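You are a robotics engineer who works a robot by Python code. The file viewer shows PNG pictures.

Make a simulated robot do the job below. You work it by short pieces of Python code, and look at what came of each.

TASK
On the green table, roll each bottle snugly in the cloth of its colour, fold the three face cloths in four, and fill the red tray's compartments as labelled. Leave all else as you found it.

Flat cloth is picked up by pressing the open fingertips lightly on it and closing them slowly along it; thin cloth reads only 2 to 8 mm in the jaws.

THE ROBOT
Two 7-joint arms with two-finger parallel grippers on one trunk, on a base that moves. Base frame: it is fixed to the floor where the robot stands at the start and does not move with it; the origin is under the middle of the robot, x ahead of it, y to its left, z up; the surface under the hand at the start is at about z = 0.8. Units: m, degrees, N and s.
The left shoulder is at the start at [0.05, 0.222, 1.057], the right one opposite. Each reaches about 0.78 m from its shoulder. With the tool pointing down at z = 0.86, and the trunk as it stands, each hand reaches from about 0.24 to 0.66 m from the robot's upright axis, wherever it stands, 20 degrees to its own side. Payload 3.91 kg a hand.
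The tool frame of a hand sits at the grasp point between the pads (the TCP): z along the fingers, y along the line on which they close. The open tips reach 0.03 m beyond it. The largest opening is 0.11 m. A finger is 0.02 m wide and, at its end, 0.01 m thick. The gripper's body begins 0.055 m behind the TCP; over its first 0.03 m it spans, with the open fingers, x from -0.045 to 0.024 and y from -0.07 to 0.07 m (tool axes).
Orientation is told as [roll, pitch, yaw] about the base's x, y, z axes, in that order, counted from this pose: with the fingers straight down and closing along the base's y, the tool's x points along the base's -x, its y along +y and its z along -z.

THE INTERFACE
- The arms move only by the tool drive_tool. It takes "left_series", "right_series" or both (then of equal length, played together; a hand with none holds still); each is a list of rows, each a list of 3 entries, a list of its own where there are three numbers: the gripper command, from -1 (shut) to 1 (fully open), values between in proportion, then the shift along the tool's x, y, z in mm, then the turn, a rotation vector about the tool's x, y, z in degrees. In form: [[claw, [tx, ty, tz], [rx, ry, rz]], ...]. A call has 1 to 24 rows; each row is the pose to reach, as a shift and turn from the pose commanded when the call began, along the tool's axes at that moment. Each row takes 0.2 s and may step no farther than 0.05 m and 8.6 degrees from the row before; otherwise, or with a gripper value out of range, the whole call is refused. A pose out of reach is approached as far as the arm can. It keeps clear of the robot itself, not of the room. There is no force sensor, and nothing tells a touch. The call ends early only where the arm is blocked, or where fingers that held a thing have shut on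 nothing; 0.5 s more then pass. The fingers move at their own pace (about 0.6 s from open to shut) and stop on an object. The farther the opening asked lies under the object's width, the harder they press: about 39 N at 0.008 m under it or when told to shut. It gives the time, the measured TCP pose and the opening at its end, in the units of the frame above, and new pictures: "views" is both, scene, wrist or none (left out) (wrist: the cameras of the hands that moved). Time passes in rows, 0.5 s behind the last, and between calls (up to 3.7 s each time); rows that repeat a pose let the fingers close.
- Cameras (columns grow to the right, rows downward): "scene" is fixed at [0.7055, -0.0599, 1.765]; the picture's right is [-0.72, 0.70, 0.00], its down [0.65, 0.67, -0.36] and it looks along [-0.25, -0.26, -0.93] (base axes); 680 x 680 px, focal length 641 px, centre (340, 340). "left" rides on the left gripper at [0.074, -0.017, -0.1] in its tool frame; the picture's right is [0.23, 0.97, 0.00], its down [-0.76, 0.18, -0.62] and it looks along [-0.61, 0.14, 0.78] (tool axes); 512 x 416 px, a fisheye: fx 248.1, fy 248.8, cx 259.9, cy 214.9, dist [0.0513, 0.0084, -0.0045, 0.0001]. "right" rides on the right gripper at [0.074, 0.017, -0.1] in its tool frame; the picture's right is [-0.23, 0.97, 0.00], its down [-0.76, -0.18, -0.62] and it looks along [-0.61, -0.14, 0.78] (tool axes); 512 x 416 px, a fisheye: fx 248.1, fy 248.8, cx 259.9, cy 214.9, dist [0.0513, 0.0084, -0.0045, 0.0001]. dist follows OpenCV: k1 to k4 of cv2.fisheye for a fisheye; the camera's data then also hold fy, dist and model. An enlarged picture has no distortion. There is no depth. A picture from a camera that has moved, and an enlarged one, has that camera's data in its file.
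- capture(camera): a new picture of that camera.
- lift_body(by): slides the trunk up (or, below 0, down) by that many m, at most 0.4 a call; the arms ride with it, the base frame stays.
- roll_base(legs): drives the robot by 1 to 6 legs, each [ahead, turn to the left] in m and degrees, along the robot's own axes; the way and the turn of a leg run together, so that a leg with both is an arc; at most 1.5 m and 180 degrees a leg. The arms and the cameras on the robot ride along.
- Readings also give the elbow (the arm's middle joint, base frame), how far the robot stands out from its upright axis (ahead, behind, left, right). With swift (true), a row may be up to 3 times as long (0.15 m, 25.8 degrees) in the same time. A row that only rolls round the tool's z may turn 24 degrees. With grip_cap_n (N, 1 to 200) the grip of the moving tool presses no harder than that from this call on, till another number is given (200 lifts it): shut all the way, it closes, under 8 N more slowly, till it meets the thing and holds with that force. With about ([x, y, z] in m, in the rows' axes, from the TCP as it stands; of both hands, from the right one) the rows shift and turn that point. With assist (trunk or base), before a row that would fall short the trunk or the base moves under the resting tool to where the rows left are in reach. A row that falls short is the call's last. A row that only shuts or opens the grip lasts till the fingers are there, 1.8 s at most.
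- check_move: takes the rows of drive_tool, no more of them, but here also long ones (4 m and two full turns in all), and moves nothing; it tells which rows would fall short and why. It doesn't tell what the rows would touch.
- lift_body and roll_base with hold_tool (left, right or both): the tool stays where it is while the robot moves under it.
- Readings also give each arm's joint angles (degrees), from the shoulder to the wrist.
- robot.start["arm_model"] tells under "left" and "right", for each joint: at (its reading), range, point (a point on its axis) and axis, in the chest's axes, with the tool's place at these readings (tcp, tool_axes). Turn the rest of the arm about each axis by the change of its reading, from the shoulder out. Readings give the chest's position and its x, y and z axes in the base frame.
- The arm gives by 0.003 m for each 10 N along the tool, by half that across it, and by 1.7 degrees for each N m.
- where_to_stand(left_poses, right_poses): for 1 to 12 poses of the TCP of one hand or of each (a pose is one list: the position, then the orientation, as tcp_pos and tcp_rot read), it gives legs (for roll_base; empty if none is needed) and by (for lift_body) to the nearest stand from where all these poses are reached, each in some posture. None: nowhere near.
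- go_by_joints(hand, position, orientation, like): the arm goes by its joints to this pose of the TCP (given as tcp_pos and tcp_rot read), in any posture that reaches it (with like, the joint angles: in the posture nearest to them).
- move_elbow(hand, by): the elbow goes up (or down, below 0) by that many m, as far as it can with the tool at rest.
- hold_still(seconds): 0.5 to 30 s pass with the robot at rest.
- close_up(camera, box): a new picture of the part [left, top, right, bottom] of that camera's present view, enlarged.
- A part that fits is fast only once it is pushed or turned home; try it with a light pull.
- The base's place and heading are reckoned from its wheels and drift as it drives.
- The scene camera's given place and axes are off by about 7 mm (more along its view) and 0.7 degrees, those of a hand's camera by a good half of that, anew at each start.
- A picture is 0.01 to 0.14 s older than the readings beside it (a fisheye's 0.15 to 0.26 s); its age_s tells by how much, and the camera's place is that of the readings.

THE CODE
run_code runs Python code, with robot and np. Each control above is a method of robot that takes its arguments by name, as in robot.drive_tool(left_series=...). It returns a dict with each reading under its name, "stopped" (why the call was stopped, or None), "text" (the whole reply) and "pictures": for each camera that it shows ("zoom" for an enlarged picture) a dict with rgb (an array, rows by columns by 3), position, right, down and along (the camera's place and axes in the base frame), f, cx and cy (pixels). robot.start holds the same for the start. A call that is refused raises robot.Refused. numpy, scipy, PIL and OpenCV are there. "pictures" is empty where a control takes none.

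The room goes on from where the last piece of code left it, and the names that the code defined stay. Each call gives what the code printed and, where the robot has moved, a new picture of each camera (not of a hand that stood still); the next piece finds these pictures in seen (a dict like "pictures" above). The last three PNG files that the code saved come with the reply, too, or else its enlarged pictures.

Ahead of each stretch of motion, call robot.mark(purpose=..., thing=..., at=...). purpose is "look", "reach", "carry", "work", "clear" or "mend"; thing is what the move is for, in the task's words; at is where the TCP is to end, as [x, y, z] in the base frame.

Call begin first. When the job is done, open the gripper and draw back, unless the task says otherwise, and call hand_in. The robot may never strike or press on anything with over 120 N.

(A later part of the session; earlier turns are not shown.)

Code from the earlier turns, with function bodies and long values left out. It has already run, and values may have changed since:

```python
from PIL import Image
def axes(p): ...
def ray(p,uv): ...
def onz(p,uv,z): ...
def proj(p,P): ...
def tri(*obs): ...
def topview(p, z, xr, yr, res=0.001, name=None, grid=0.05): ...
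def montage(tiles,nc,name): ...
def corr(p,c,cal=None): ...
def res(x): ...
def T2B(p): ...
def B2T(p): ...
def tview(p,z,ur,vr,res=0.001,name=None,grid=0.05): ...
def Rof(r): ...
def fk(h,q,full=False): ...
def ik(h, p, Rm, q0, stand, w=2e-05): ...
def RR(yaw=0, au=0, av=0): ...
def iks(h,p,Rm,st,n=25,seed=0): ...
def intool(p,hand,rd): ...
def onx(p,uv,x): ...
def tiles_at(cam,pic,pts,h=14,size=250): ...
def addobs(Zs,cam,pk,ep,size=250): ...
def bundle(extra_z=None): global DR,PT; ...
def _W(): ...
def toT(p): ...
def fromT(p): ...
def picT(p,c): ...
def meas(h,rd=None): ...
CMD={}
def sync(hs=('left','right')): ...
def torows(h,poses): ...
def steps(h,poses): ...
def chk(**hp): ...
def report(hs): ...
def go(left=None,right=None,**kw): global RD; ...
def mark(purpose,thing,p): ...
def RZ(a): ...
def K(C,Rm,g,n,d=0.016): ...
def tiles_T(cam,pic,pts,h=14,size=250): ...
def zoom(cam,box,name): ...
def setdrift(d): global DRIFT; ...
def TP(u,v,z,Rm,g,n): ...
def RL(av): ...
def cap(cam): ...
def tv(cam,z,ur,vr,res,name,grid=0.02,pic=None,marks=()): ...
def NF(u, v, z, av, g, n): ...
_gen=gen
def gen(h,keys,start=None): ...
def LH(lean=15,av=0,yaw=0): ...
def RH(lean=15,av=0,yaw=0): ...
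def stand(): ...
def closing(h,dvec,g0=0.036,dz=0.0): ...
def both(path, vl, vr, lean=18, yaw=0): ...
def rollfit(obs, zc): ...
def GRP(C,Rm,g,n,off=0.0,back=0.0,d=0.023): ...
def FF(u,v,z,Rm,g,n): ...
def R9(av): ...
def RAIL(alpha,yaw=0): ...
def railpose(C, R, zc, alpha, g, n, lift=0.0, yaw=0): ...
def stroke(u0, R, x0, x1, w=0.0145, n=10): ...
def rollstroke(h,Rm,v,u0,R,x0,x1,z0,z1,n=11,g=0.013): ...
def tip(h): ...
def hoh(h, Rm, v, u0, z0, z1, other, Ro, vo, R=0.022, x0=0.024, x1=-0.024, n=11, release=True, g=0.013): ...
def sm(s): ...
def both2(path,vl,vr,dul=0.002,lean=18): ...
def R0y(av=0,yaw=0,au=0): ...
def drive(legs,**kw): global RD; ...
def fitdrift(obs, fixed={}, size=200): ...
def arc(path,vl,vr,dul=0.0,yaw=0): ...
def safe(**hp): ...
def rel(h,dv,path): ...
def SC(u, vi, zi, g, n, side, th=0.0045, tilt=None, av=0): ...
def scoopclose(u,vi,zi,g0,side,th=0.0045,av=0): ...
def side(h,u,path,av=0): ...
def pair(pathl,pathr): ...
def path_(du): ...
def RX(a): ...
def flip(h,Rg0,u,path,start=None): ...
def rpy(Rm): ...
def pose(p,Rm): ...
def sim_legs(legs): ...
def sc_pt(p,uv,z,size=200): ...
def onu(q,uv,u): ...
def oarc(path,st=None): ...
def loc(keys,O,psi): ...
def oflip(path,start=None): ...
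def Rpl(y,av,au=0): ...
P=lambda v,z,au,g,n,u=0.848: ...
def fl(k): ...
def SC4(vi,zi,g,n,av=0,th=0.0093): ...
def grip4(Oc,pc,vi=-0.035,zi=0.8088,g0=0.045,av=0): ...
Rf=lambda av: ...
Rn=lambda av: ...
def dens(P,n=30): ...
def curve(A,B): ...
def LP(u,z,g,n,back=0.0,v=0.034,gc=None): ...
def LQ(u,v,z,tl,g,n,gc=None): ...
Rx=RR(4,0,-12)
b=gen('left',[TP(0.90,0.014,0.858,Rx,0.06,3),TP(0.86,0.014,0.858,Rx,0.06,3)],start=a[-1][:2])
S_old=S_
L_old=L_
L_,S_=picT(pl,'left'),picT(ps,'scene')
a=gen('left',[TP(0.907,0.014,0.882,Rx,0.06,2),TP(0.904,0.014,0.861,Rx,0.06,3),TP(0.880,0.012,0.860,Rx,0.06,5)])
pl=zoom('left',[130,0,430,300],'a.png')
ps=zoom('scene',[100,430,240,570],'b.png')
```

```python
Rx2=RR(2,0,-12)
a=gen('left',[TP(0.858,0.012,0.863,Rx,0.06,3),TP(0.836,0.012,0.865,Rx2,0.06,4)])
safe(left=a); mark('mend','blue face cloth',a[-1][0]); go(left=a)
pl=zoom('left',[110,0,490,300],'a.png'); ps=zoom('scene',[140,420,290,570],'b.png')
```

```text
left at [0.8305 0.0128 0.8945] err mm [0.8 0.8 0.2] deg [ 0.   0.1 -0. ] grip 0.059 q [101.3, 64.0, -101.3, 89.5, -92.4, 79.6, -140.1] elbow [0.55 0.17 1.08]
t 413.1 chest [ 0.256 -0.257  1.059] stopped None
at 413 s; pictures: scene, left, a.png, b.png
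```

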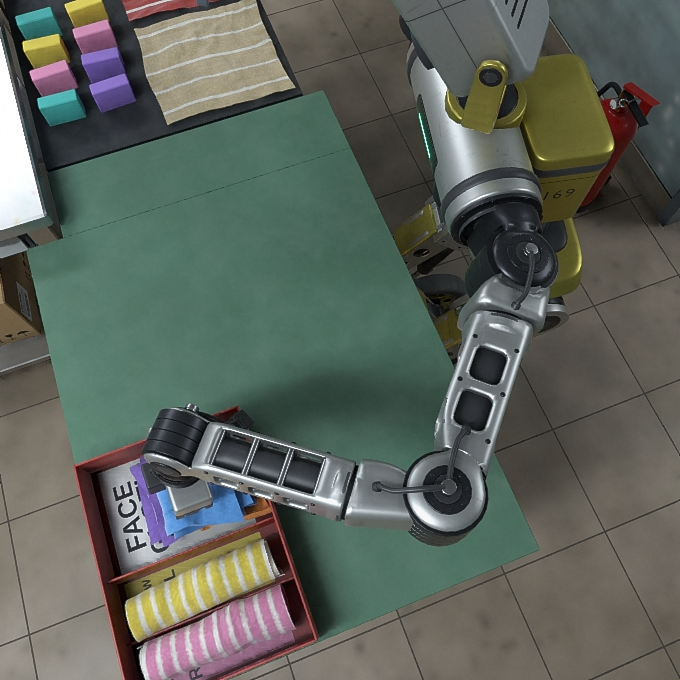

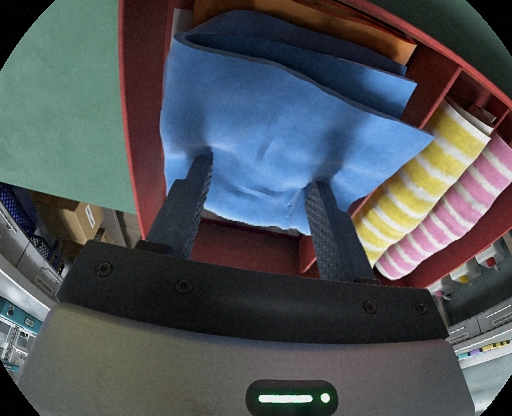

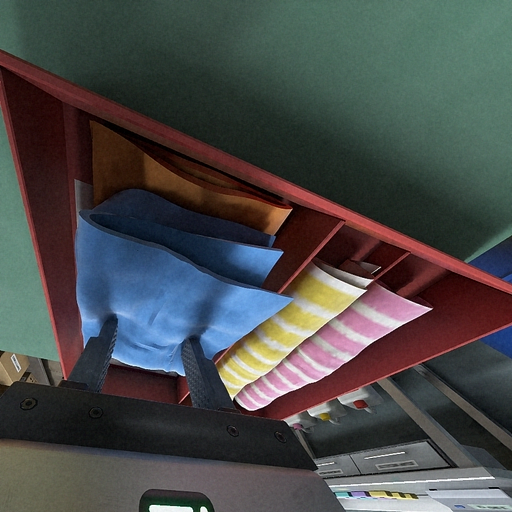

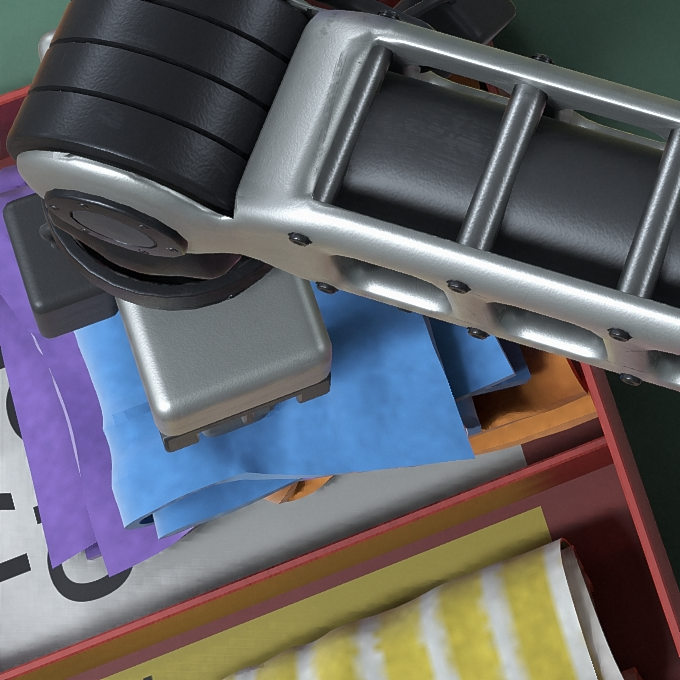

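```python
pl=zoom('left',[340,20,460,160],'a.png'); ps=zoom('scene',[220,475,280,535],'b.png'); pl2=zoom('left',[150,0,310,100],'c.png')
```

```text
at 414 s; pictures: a.png, b.png, c.png
```

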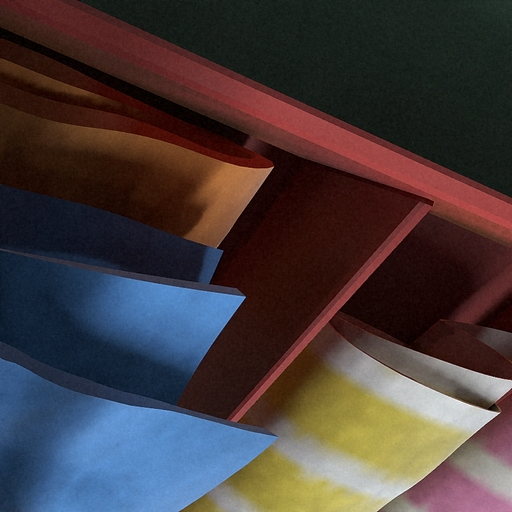

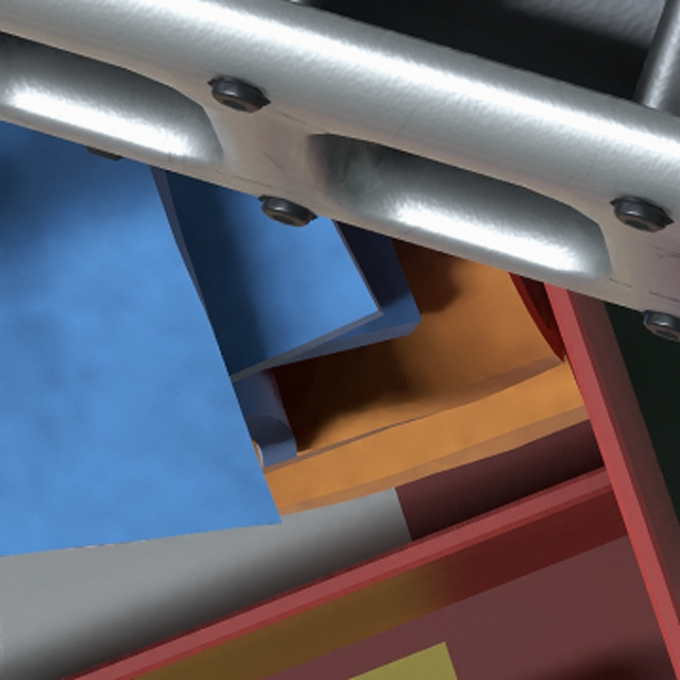

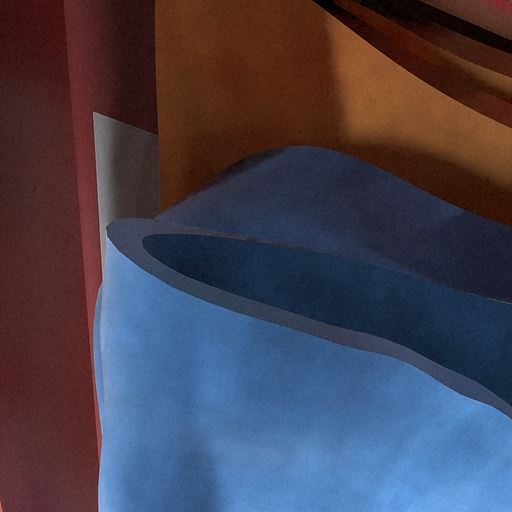

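```python
a=gen('left',[TP(0.862,0.011,0.863,Rx2,0.06,4),TP(0.897,0.010,0.860,Rx2,0.06,5),TP(0.897,0.010,0.885,Rx2,0.06,2),TP(0.885,0.008,0.915,RR(8,0,-12),0.06,2)])
safe(left=a); mark('mend','blue face cloth',a[-1][0]); go(left=a)
pl=zoom('left',[150,0,430,280],'a.png'); ps=zoom('scene',[110,430,250,570],'b.png')
```

```text
left at [0.8785 0.0086 0.9437] err mm [-0.2  0.6 -0.6] deg [0.1 0.1 0.2] grip 0.059 q [105.1, 54.3, -100.5, 72.7, -88.3, 84.1, -141.6] elbow [0.58 0.13 1.1 ]
t 416.7 chest [ 0.256 -0.257  1.059] stopped None
at 417 s; pictures: scene, left, a.png, b.png
```

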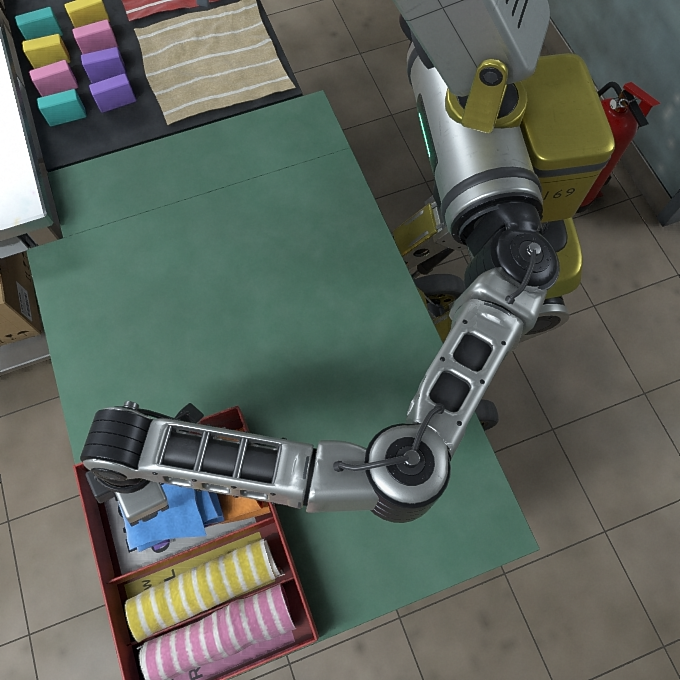

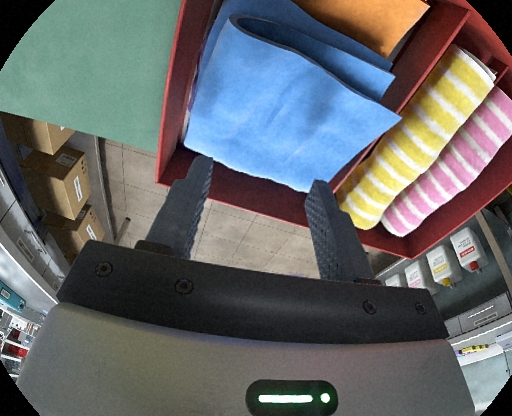

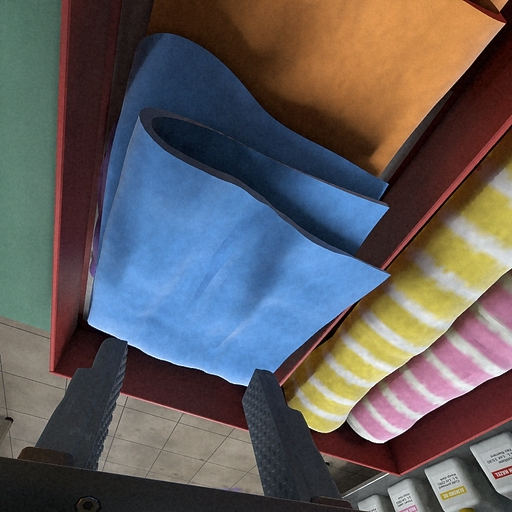

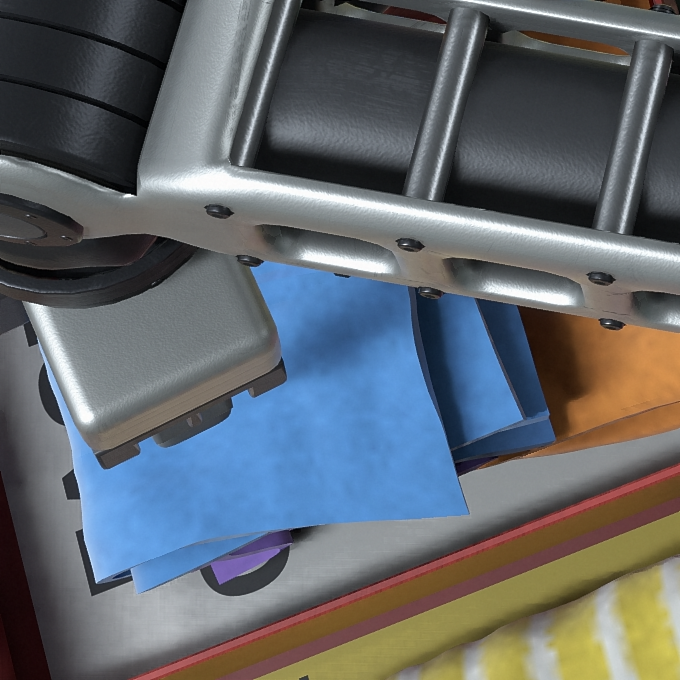

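```python
L_,S_=picT(pl,'left'),picT(ps,'scene')
for n,a_,b_ in [('top',(390,274),(469,514)),('2nd',(389,207),(526,419)),('3rd',(389,184),(549,412))]: print(n,tri((L_,a_),(S_,b_)))
print('bottom',[np.round(onz(S_,(555,442),z),4) for z in (0.835,0.845)],'crease',onz(S_,(97,583),0.862))
print('top tube',[np.round(onz(L_,(146,110),z),4) for z in (0.88,0.89)],'bottom tube',[np.round(onz(L_,(150,35),z),4) for z in (0.835,0.845,0.855)])
tv('left',0.86,(0.72,0.98),(-0.09,0.12),0.0004,'c.png',grid=0.02)
```

```text
top (array([0.824 , 0.0874, 0.8675]), [0.0002, 0.0002])
2nd (array([0.8031, 0.0675, 0.861 ]), [0.0006, 0.0006])
3rd (array([0.7976, 0.0662, 0.8502]), [0.0004, 0.0004])
bottom [array([0.8001, 0.0723, 0.835 ]), array([0.7988, 0.0739, 0.845 ])] crease [0.9262 0.0676 0.862 ]
top tube [array([ 0.8106, -0.0385,  0.88  ]), array([ 0.809 , -0.0372,  0.89  ])] bottom tube [array([ 0.7965, -0.048 ,  0.835 ]), array([ 0.7961, -0.0466,  0.845 ]), array([ 0.7957, -0.0451,  0.855 ])]
at 417 s; pictures: c.png
```

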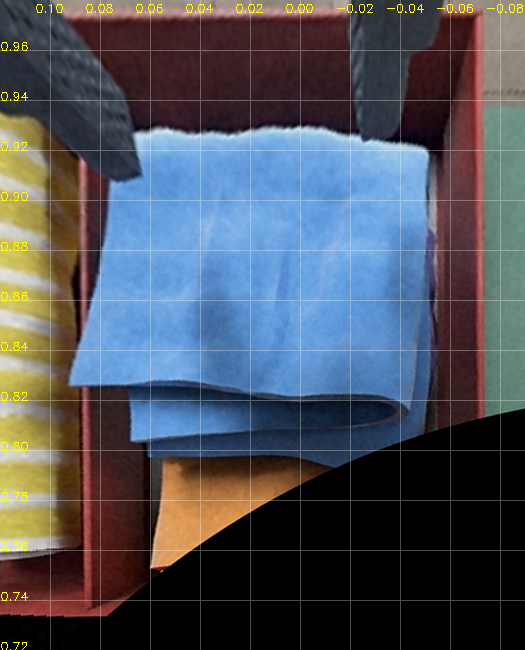

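```python
L=gen('left',[TP(0.83,0.0,0.97,RR(10,0,-12),0.08,3),TP(0.62,-0.03,1.01,RR(15,0,-12),0.11,7)])
p,Rm=CMD['right']
Rr=_gen('right',[(p+[-0.05,0.06,0.05],Rm,0.11,len(L))])
safe(left=L,right=Rr)
mark('clear','red tray',L[-1][0]); go(left=L,right=Rr)
zoom('scene',[60,390,350,680],'a.png'); zoom('left',[130,130,430,330],'b.png'); tv('scene',0.845,(0.70,1.0),(-0.10,0.28),0.0005,'c.png')
```

```text
left at [ 0.6144 -0.0291  1.0395] err mm [0.6 0.9 0.2] deg [ 0.3 -0.2 -0.1] grip 0.11 q [127.9, 77.9, -89.7, 131.2, -70.1, 107.8, -97.3] elbow [0.48 0.22 1.11]
right at [ 0.5029 -0.6965  1.0394] err mm [ 0.   0.1 -0.3] deg [-0.1  0.3 -0. ] grip 0.11 q [116.1, 84.4, -82.6, 113.9, -72.9, 110.0, -131.5] elbow [ 0.24 -0.78  1.08]
t 419.1 chest [ 0.256 -0.258  1.058] stopped None
at 419 s; pictures: scene, right, left, a.png, b.png, c.png
```

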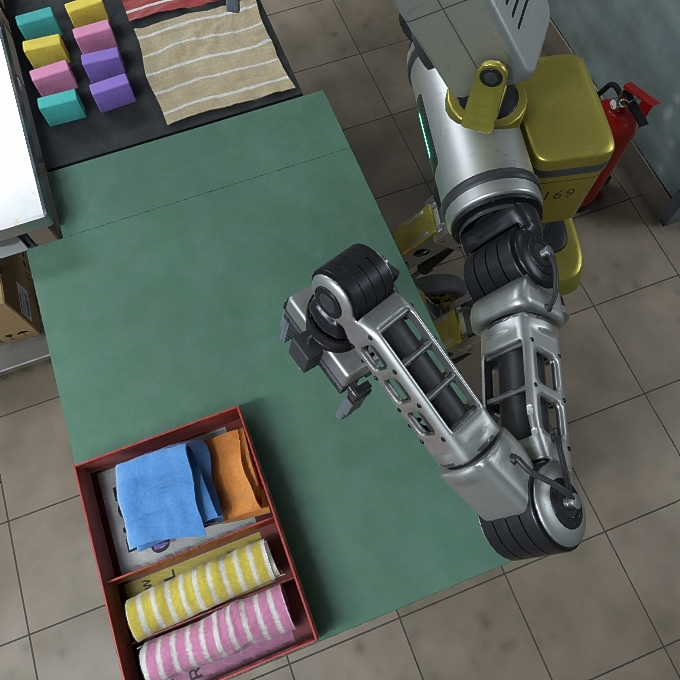

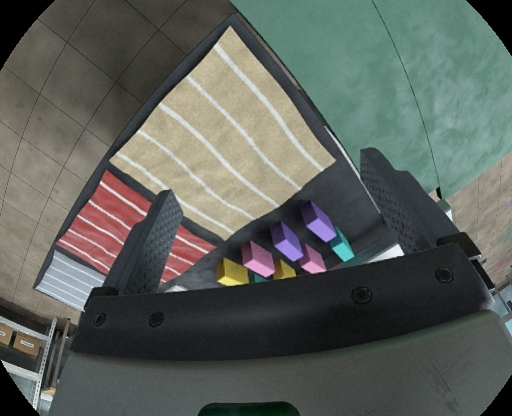

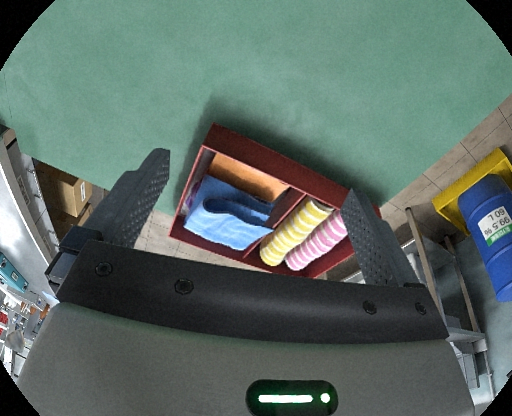

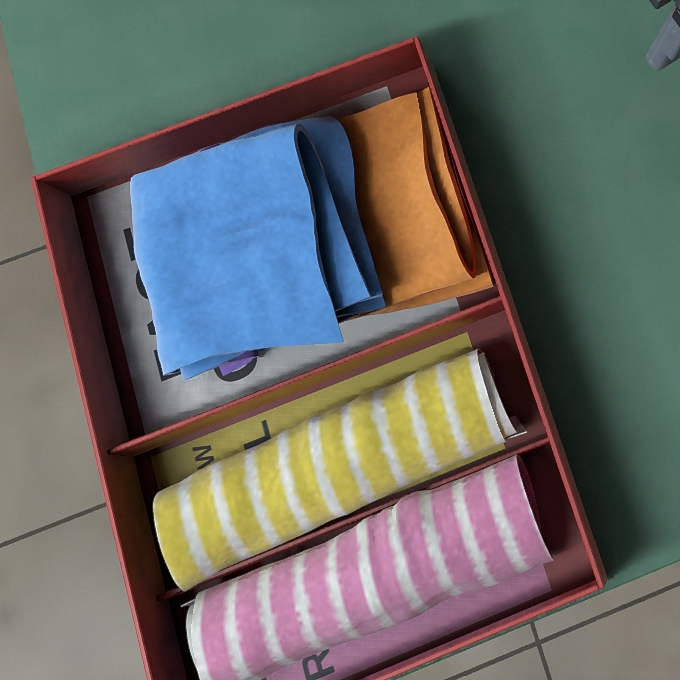

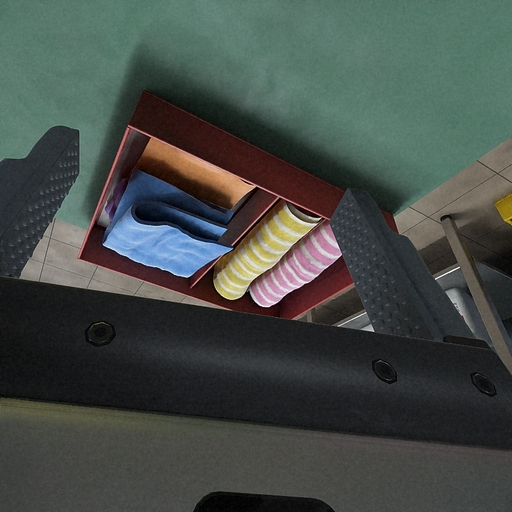

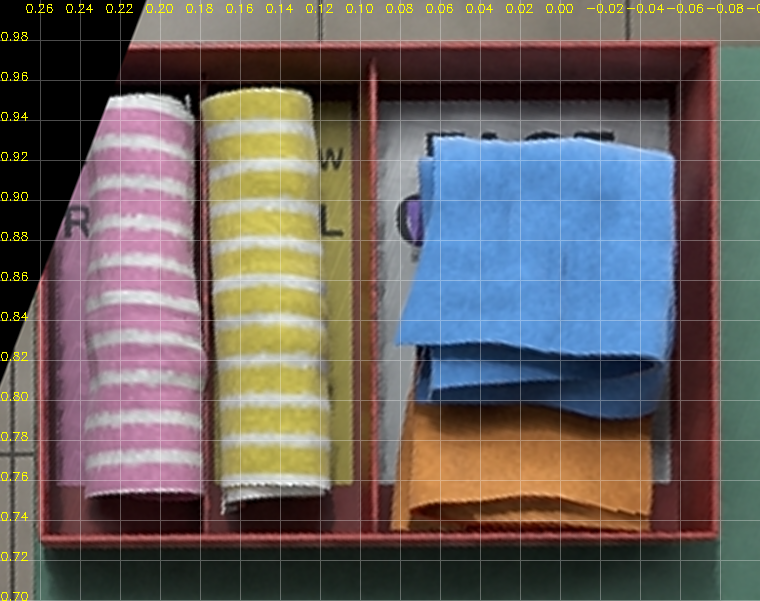

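```python
s0=robot.start['pictures']['scene']['rgb']; s1=cap('scene')['rgb']
Image.fromarray(np.hstack([s0,s1])).save('a.png')
zoom('scene',[130,570,320,680],'b.png'); zoom('left',[170,150,300,270],'c.png')
```

```text
at 419 s; pictures: a.png, b.png, c.png
```

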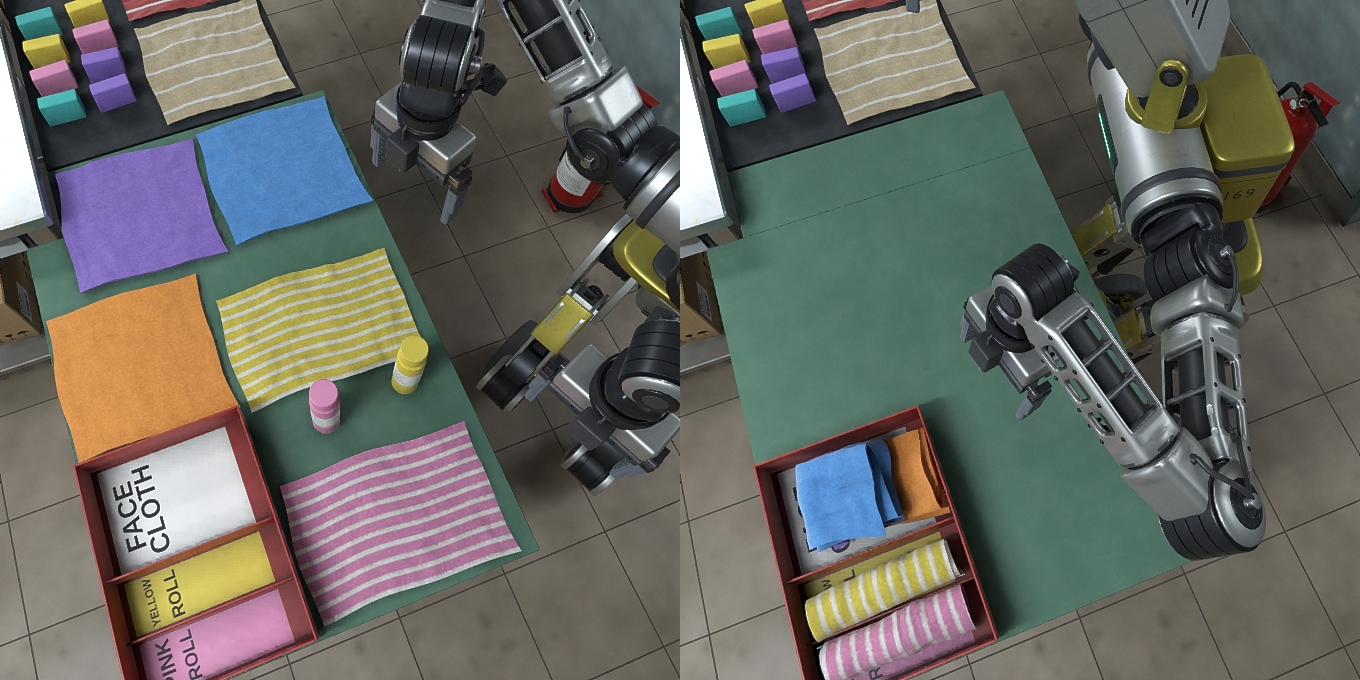

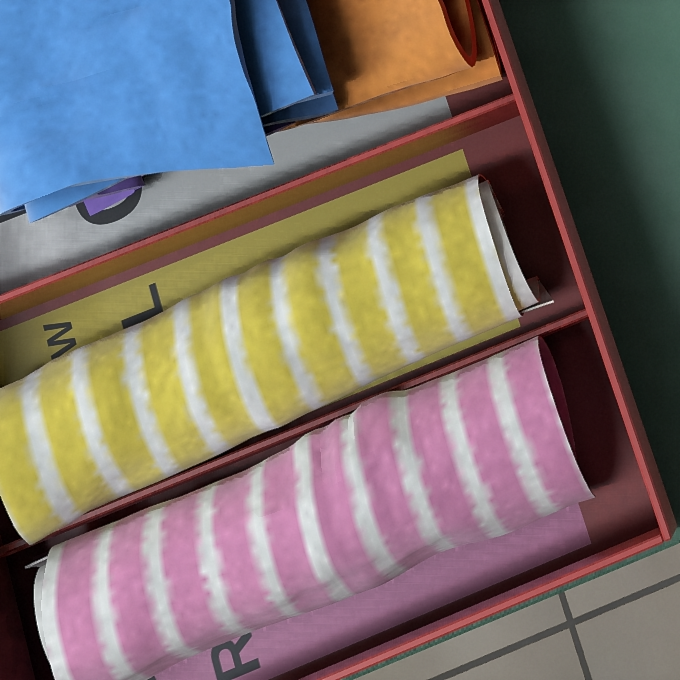

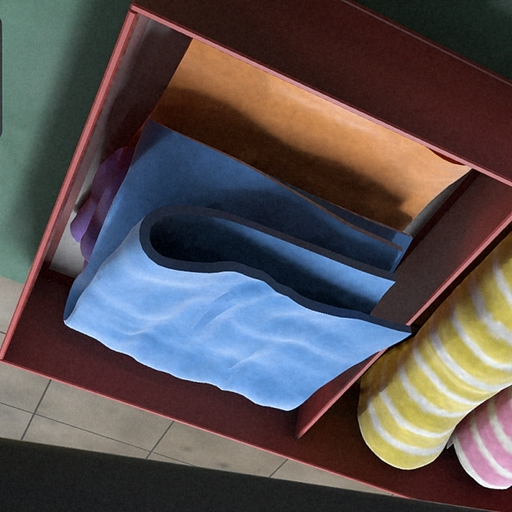

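Request:
hand_in()

```text
Handed in.
```

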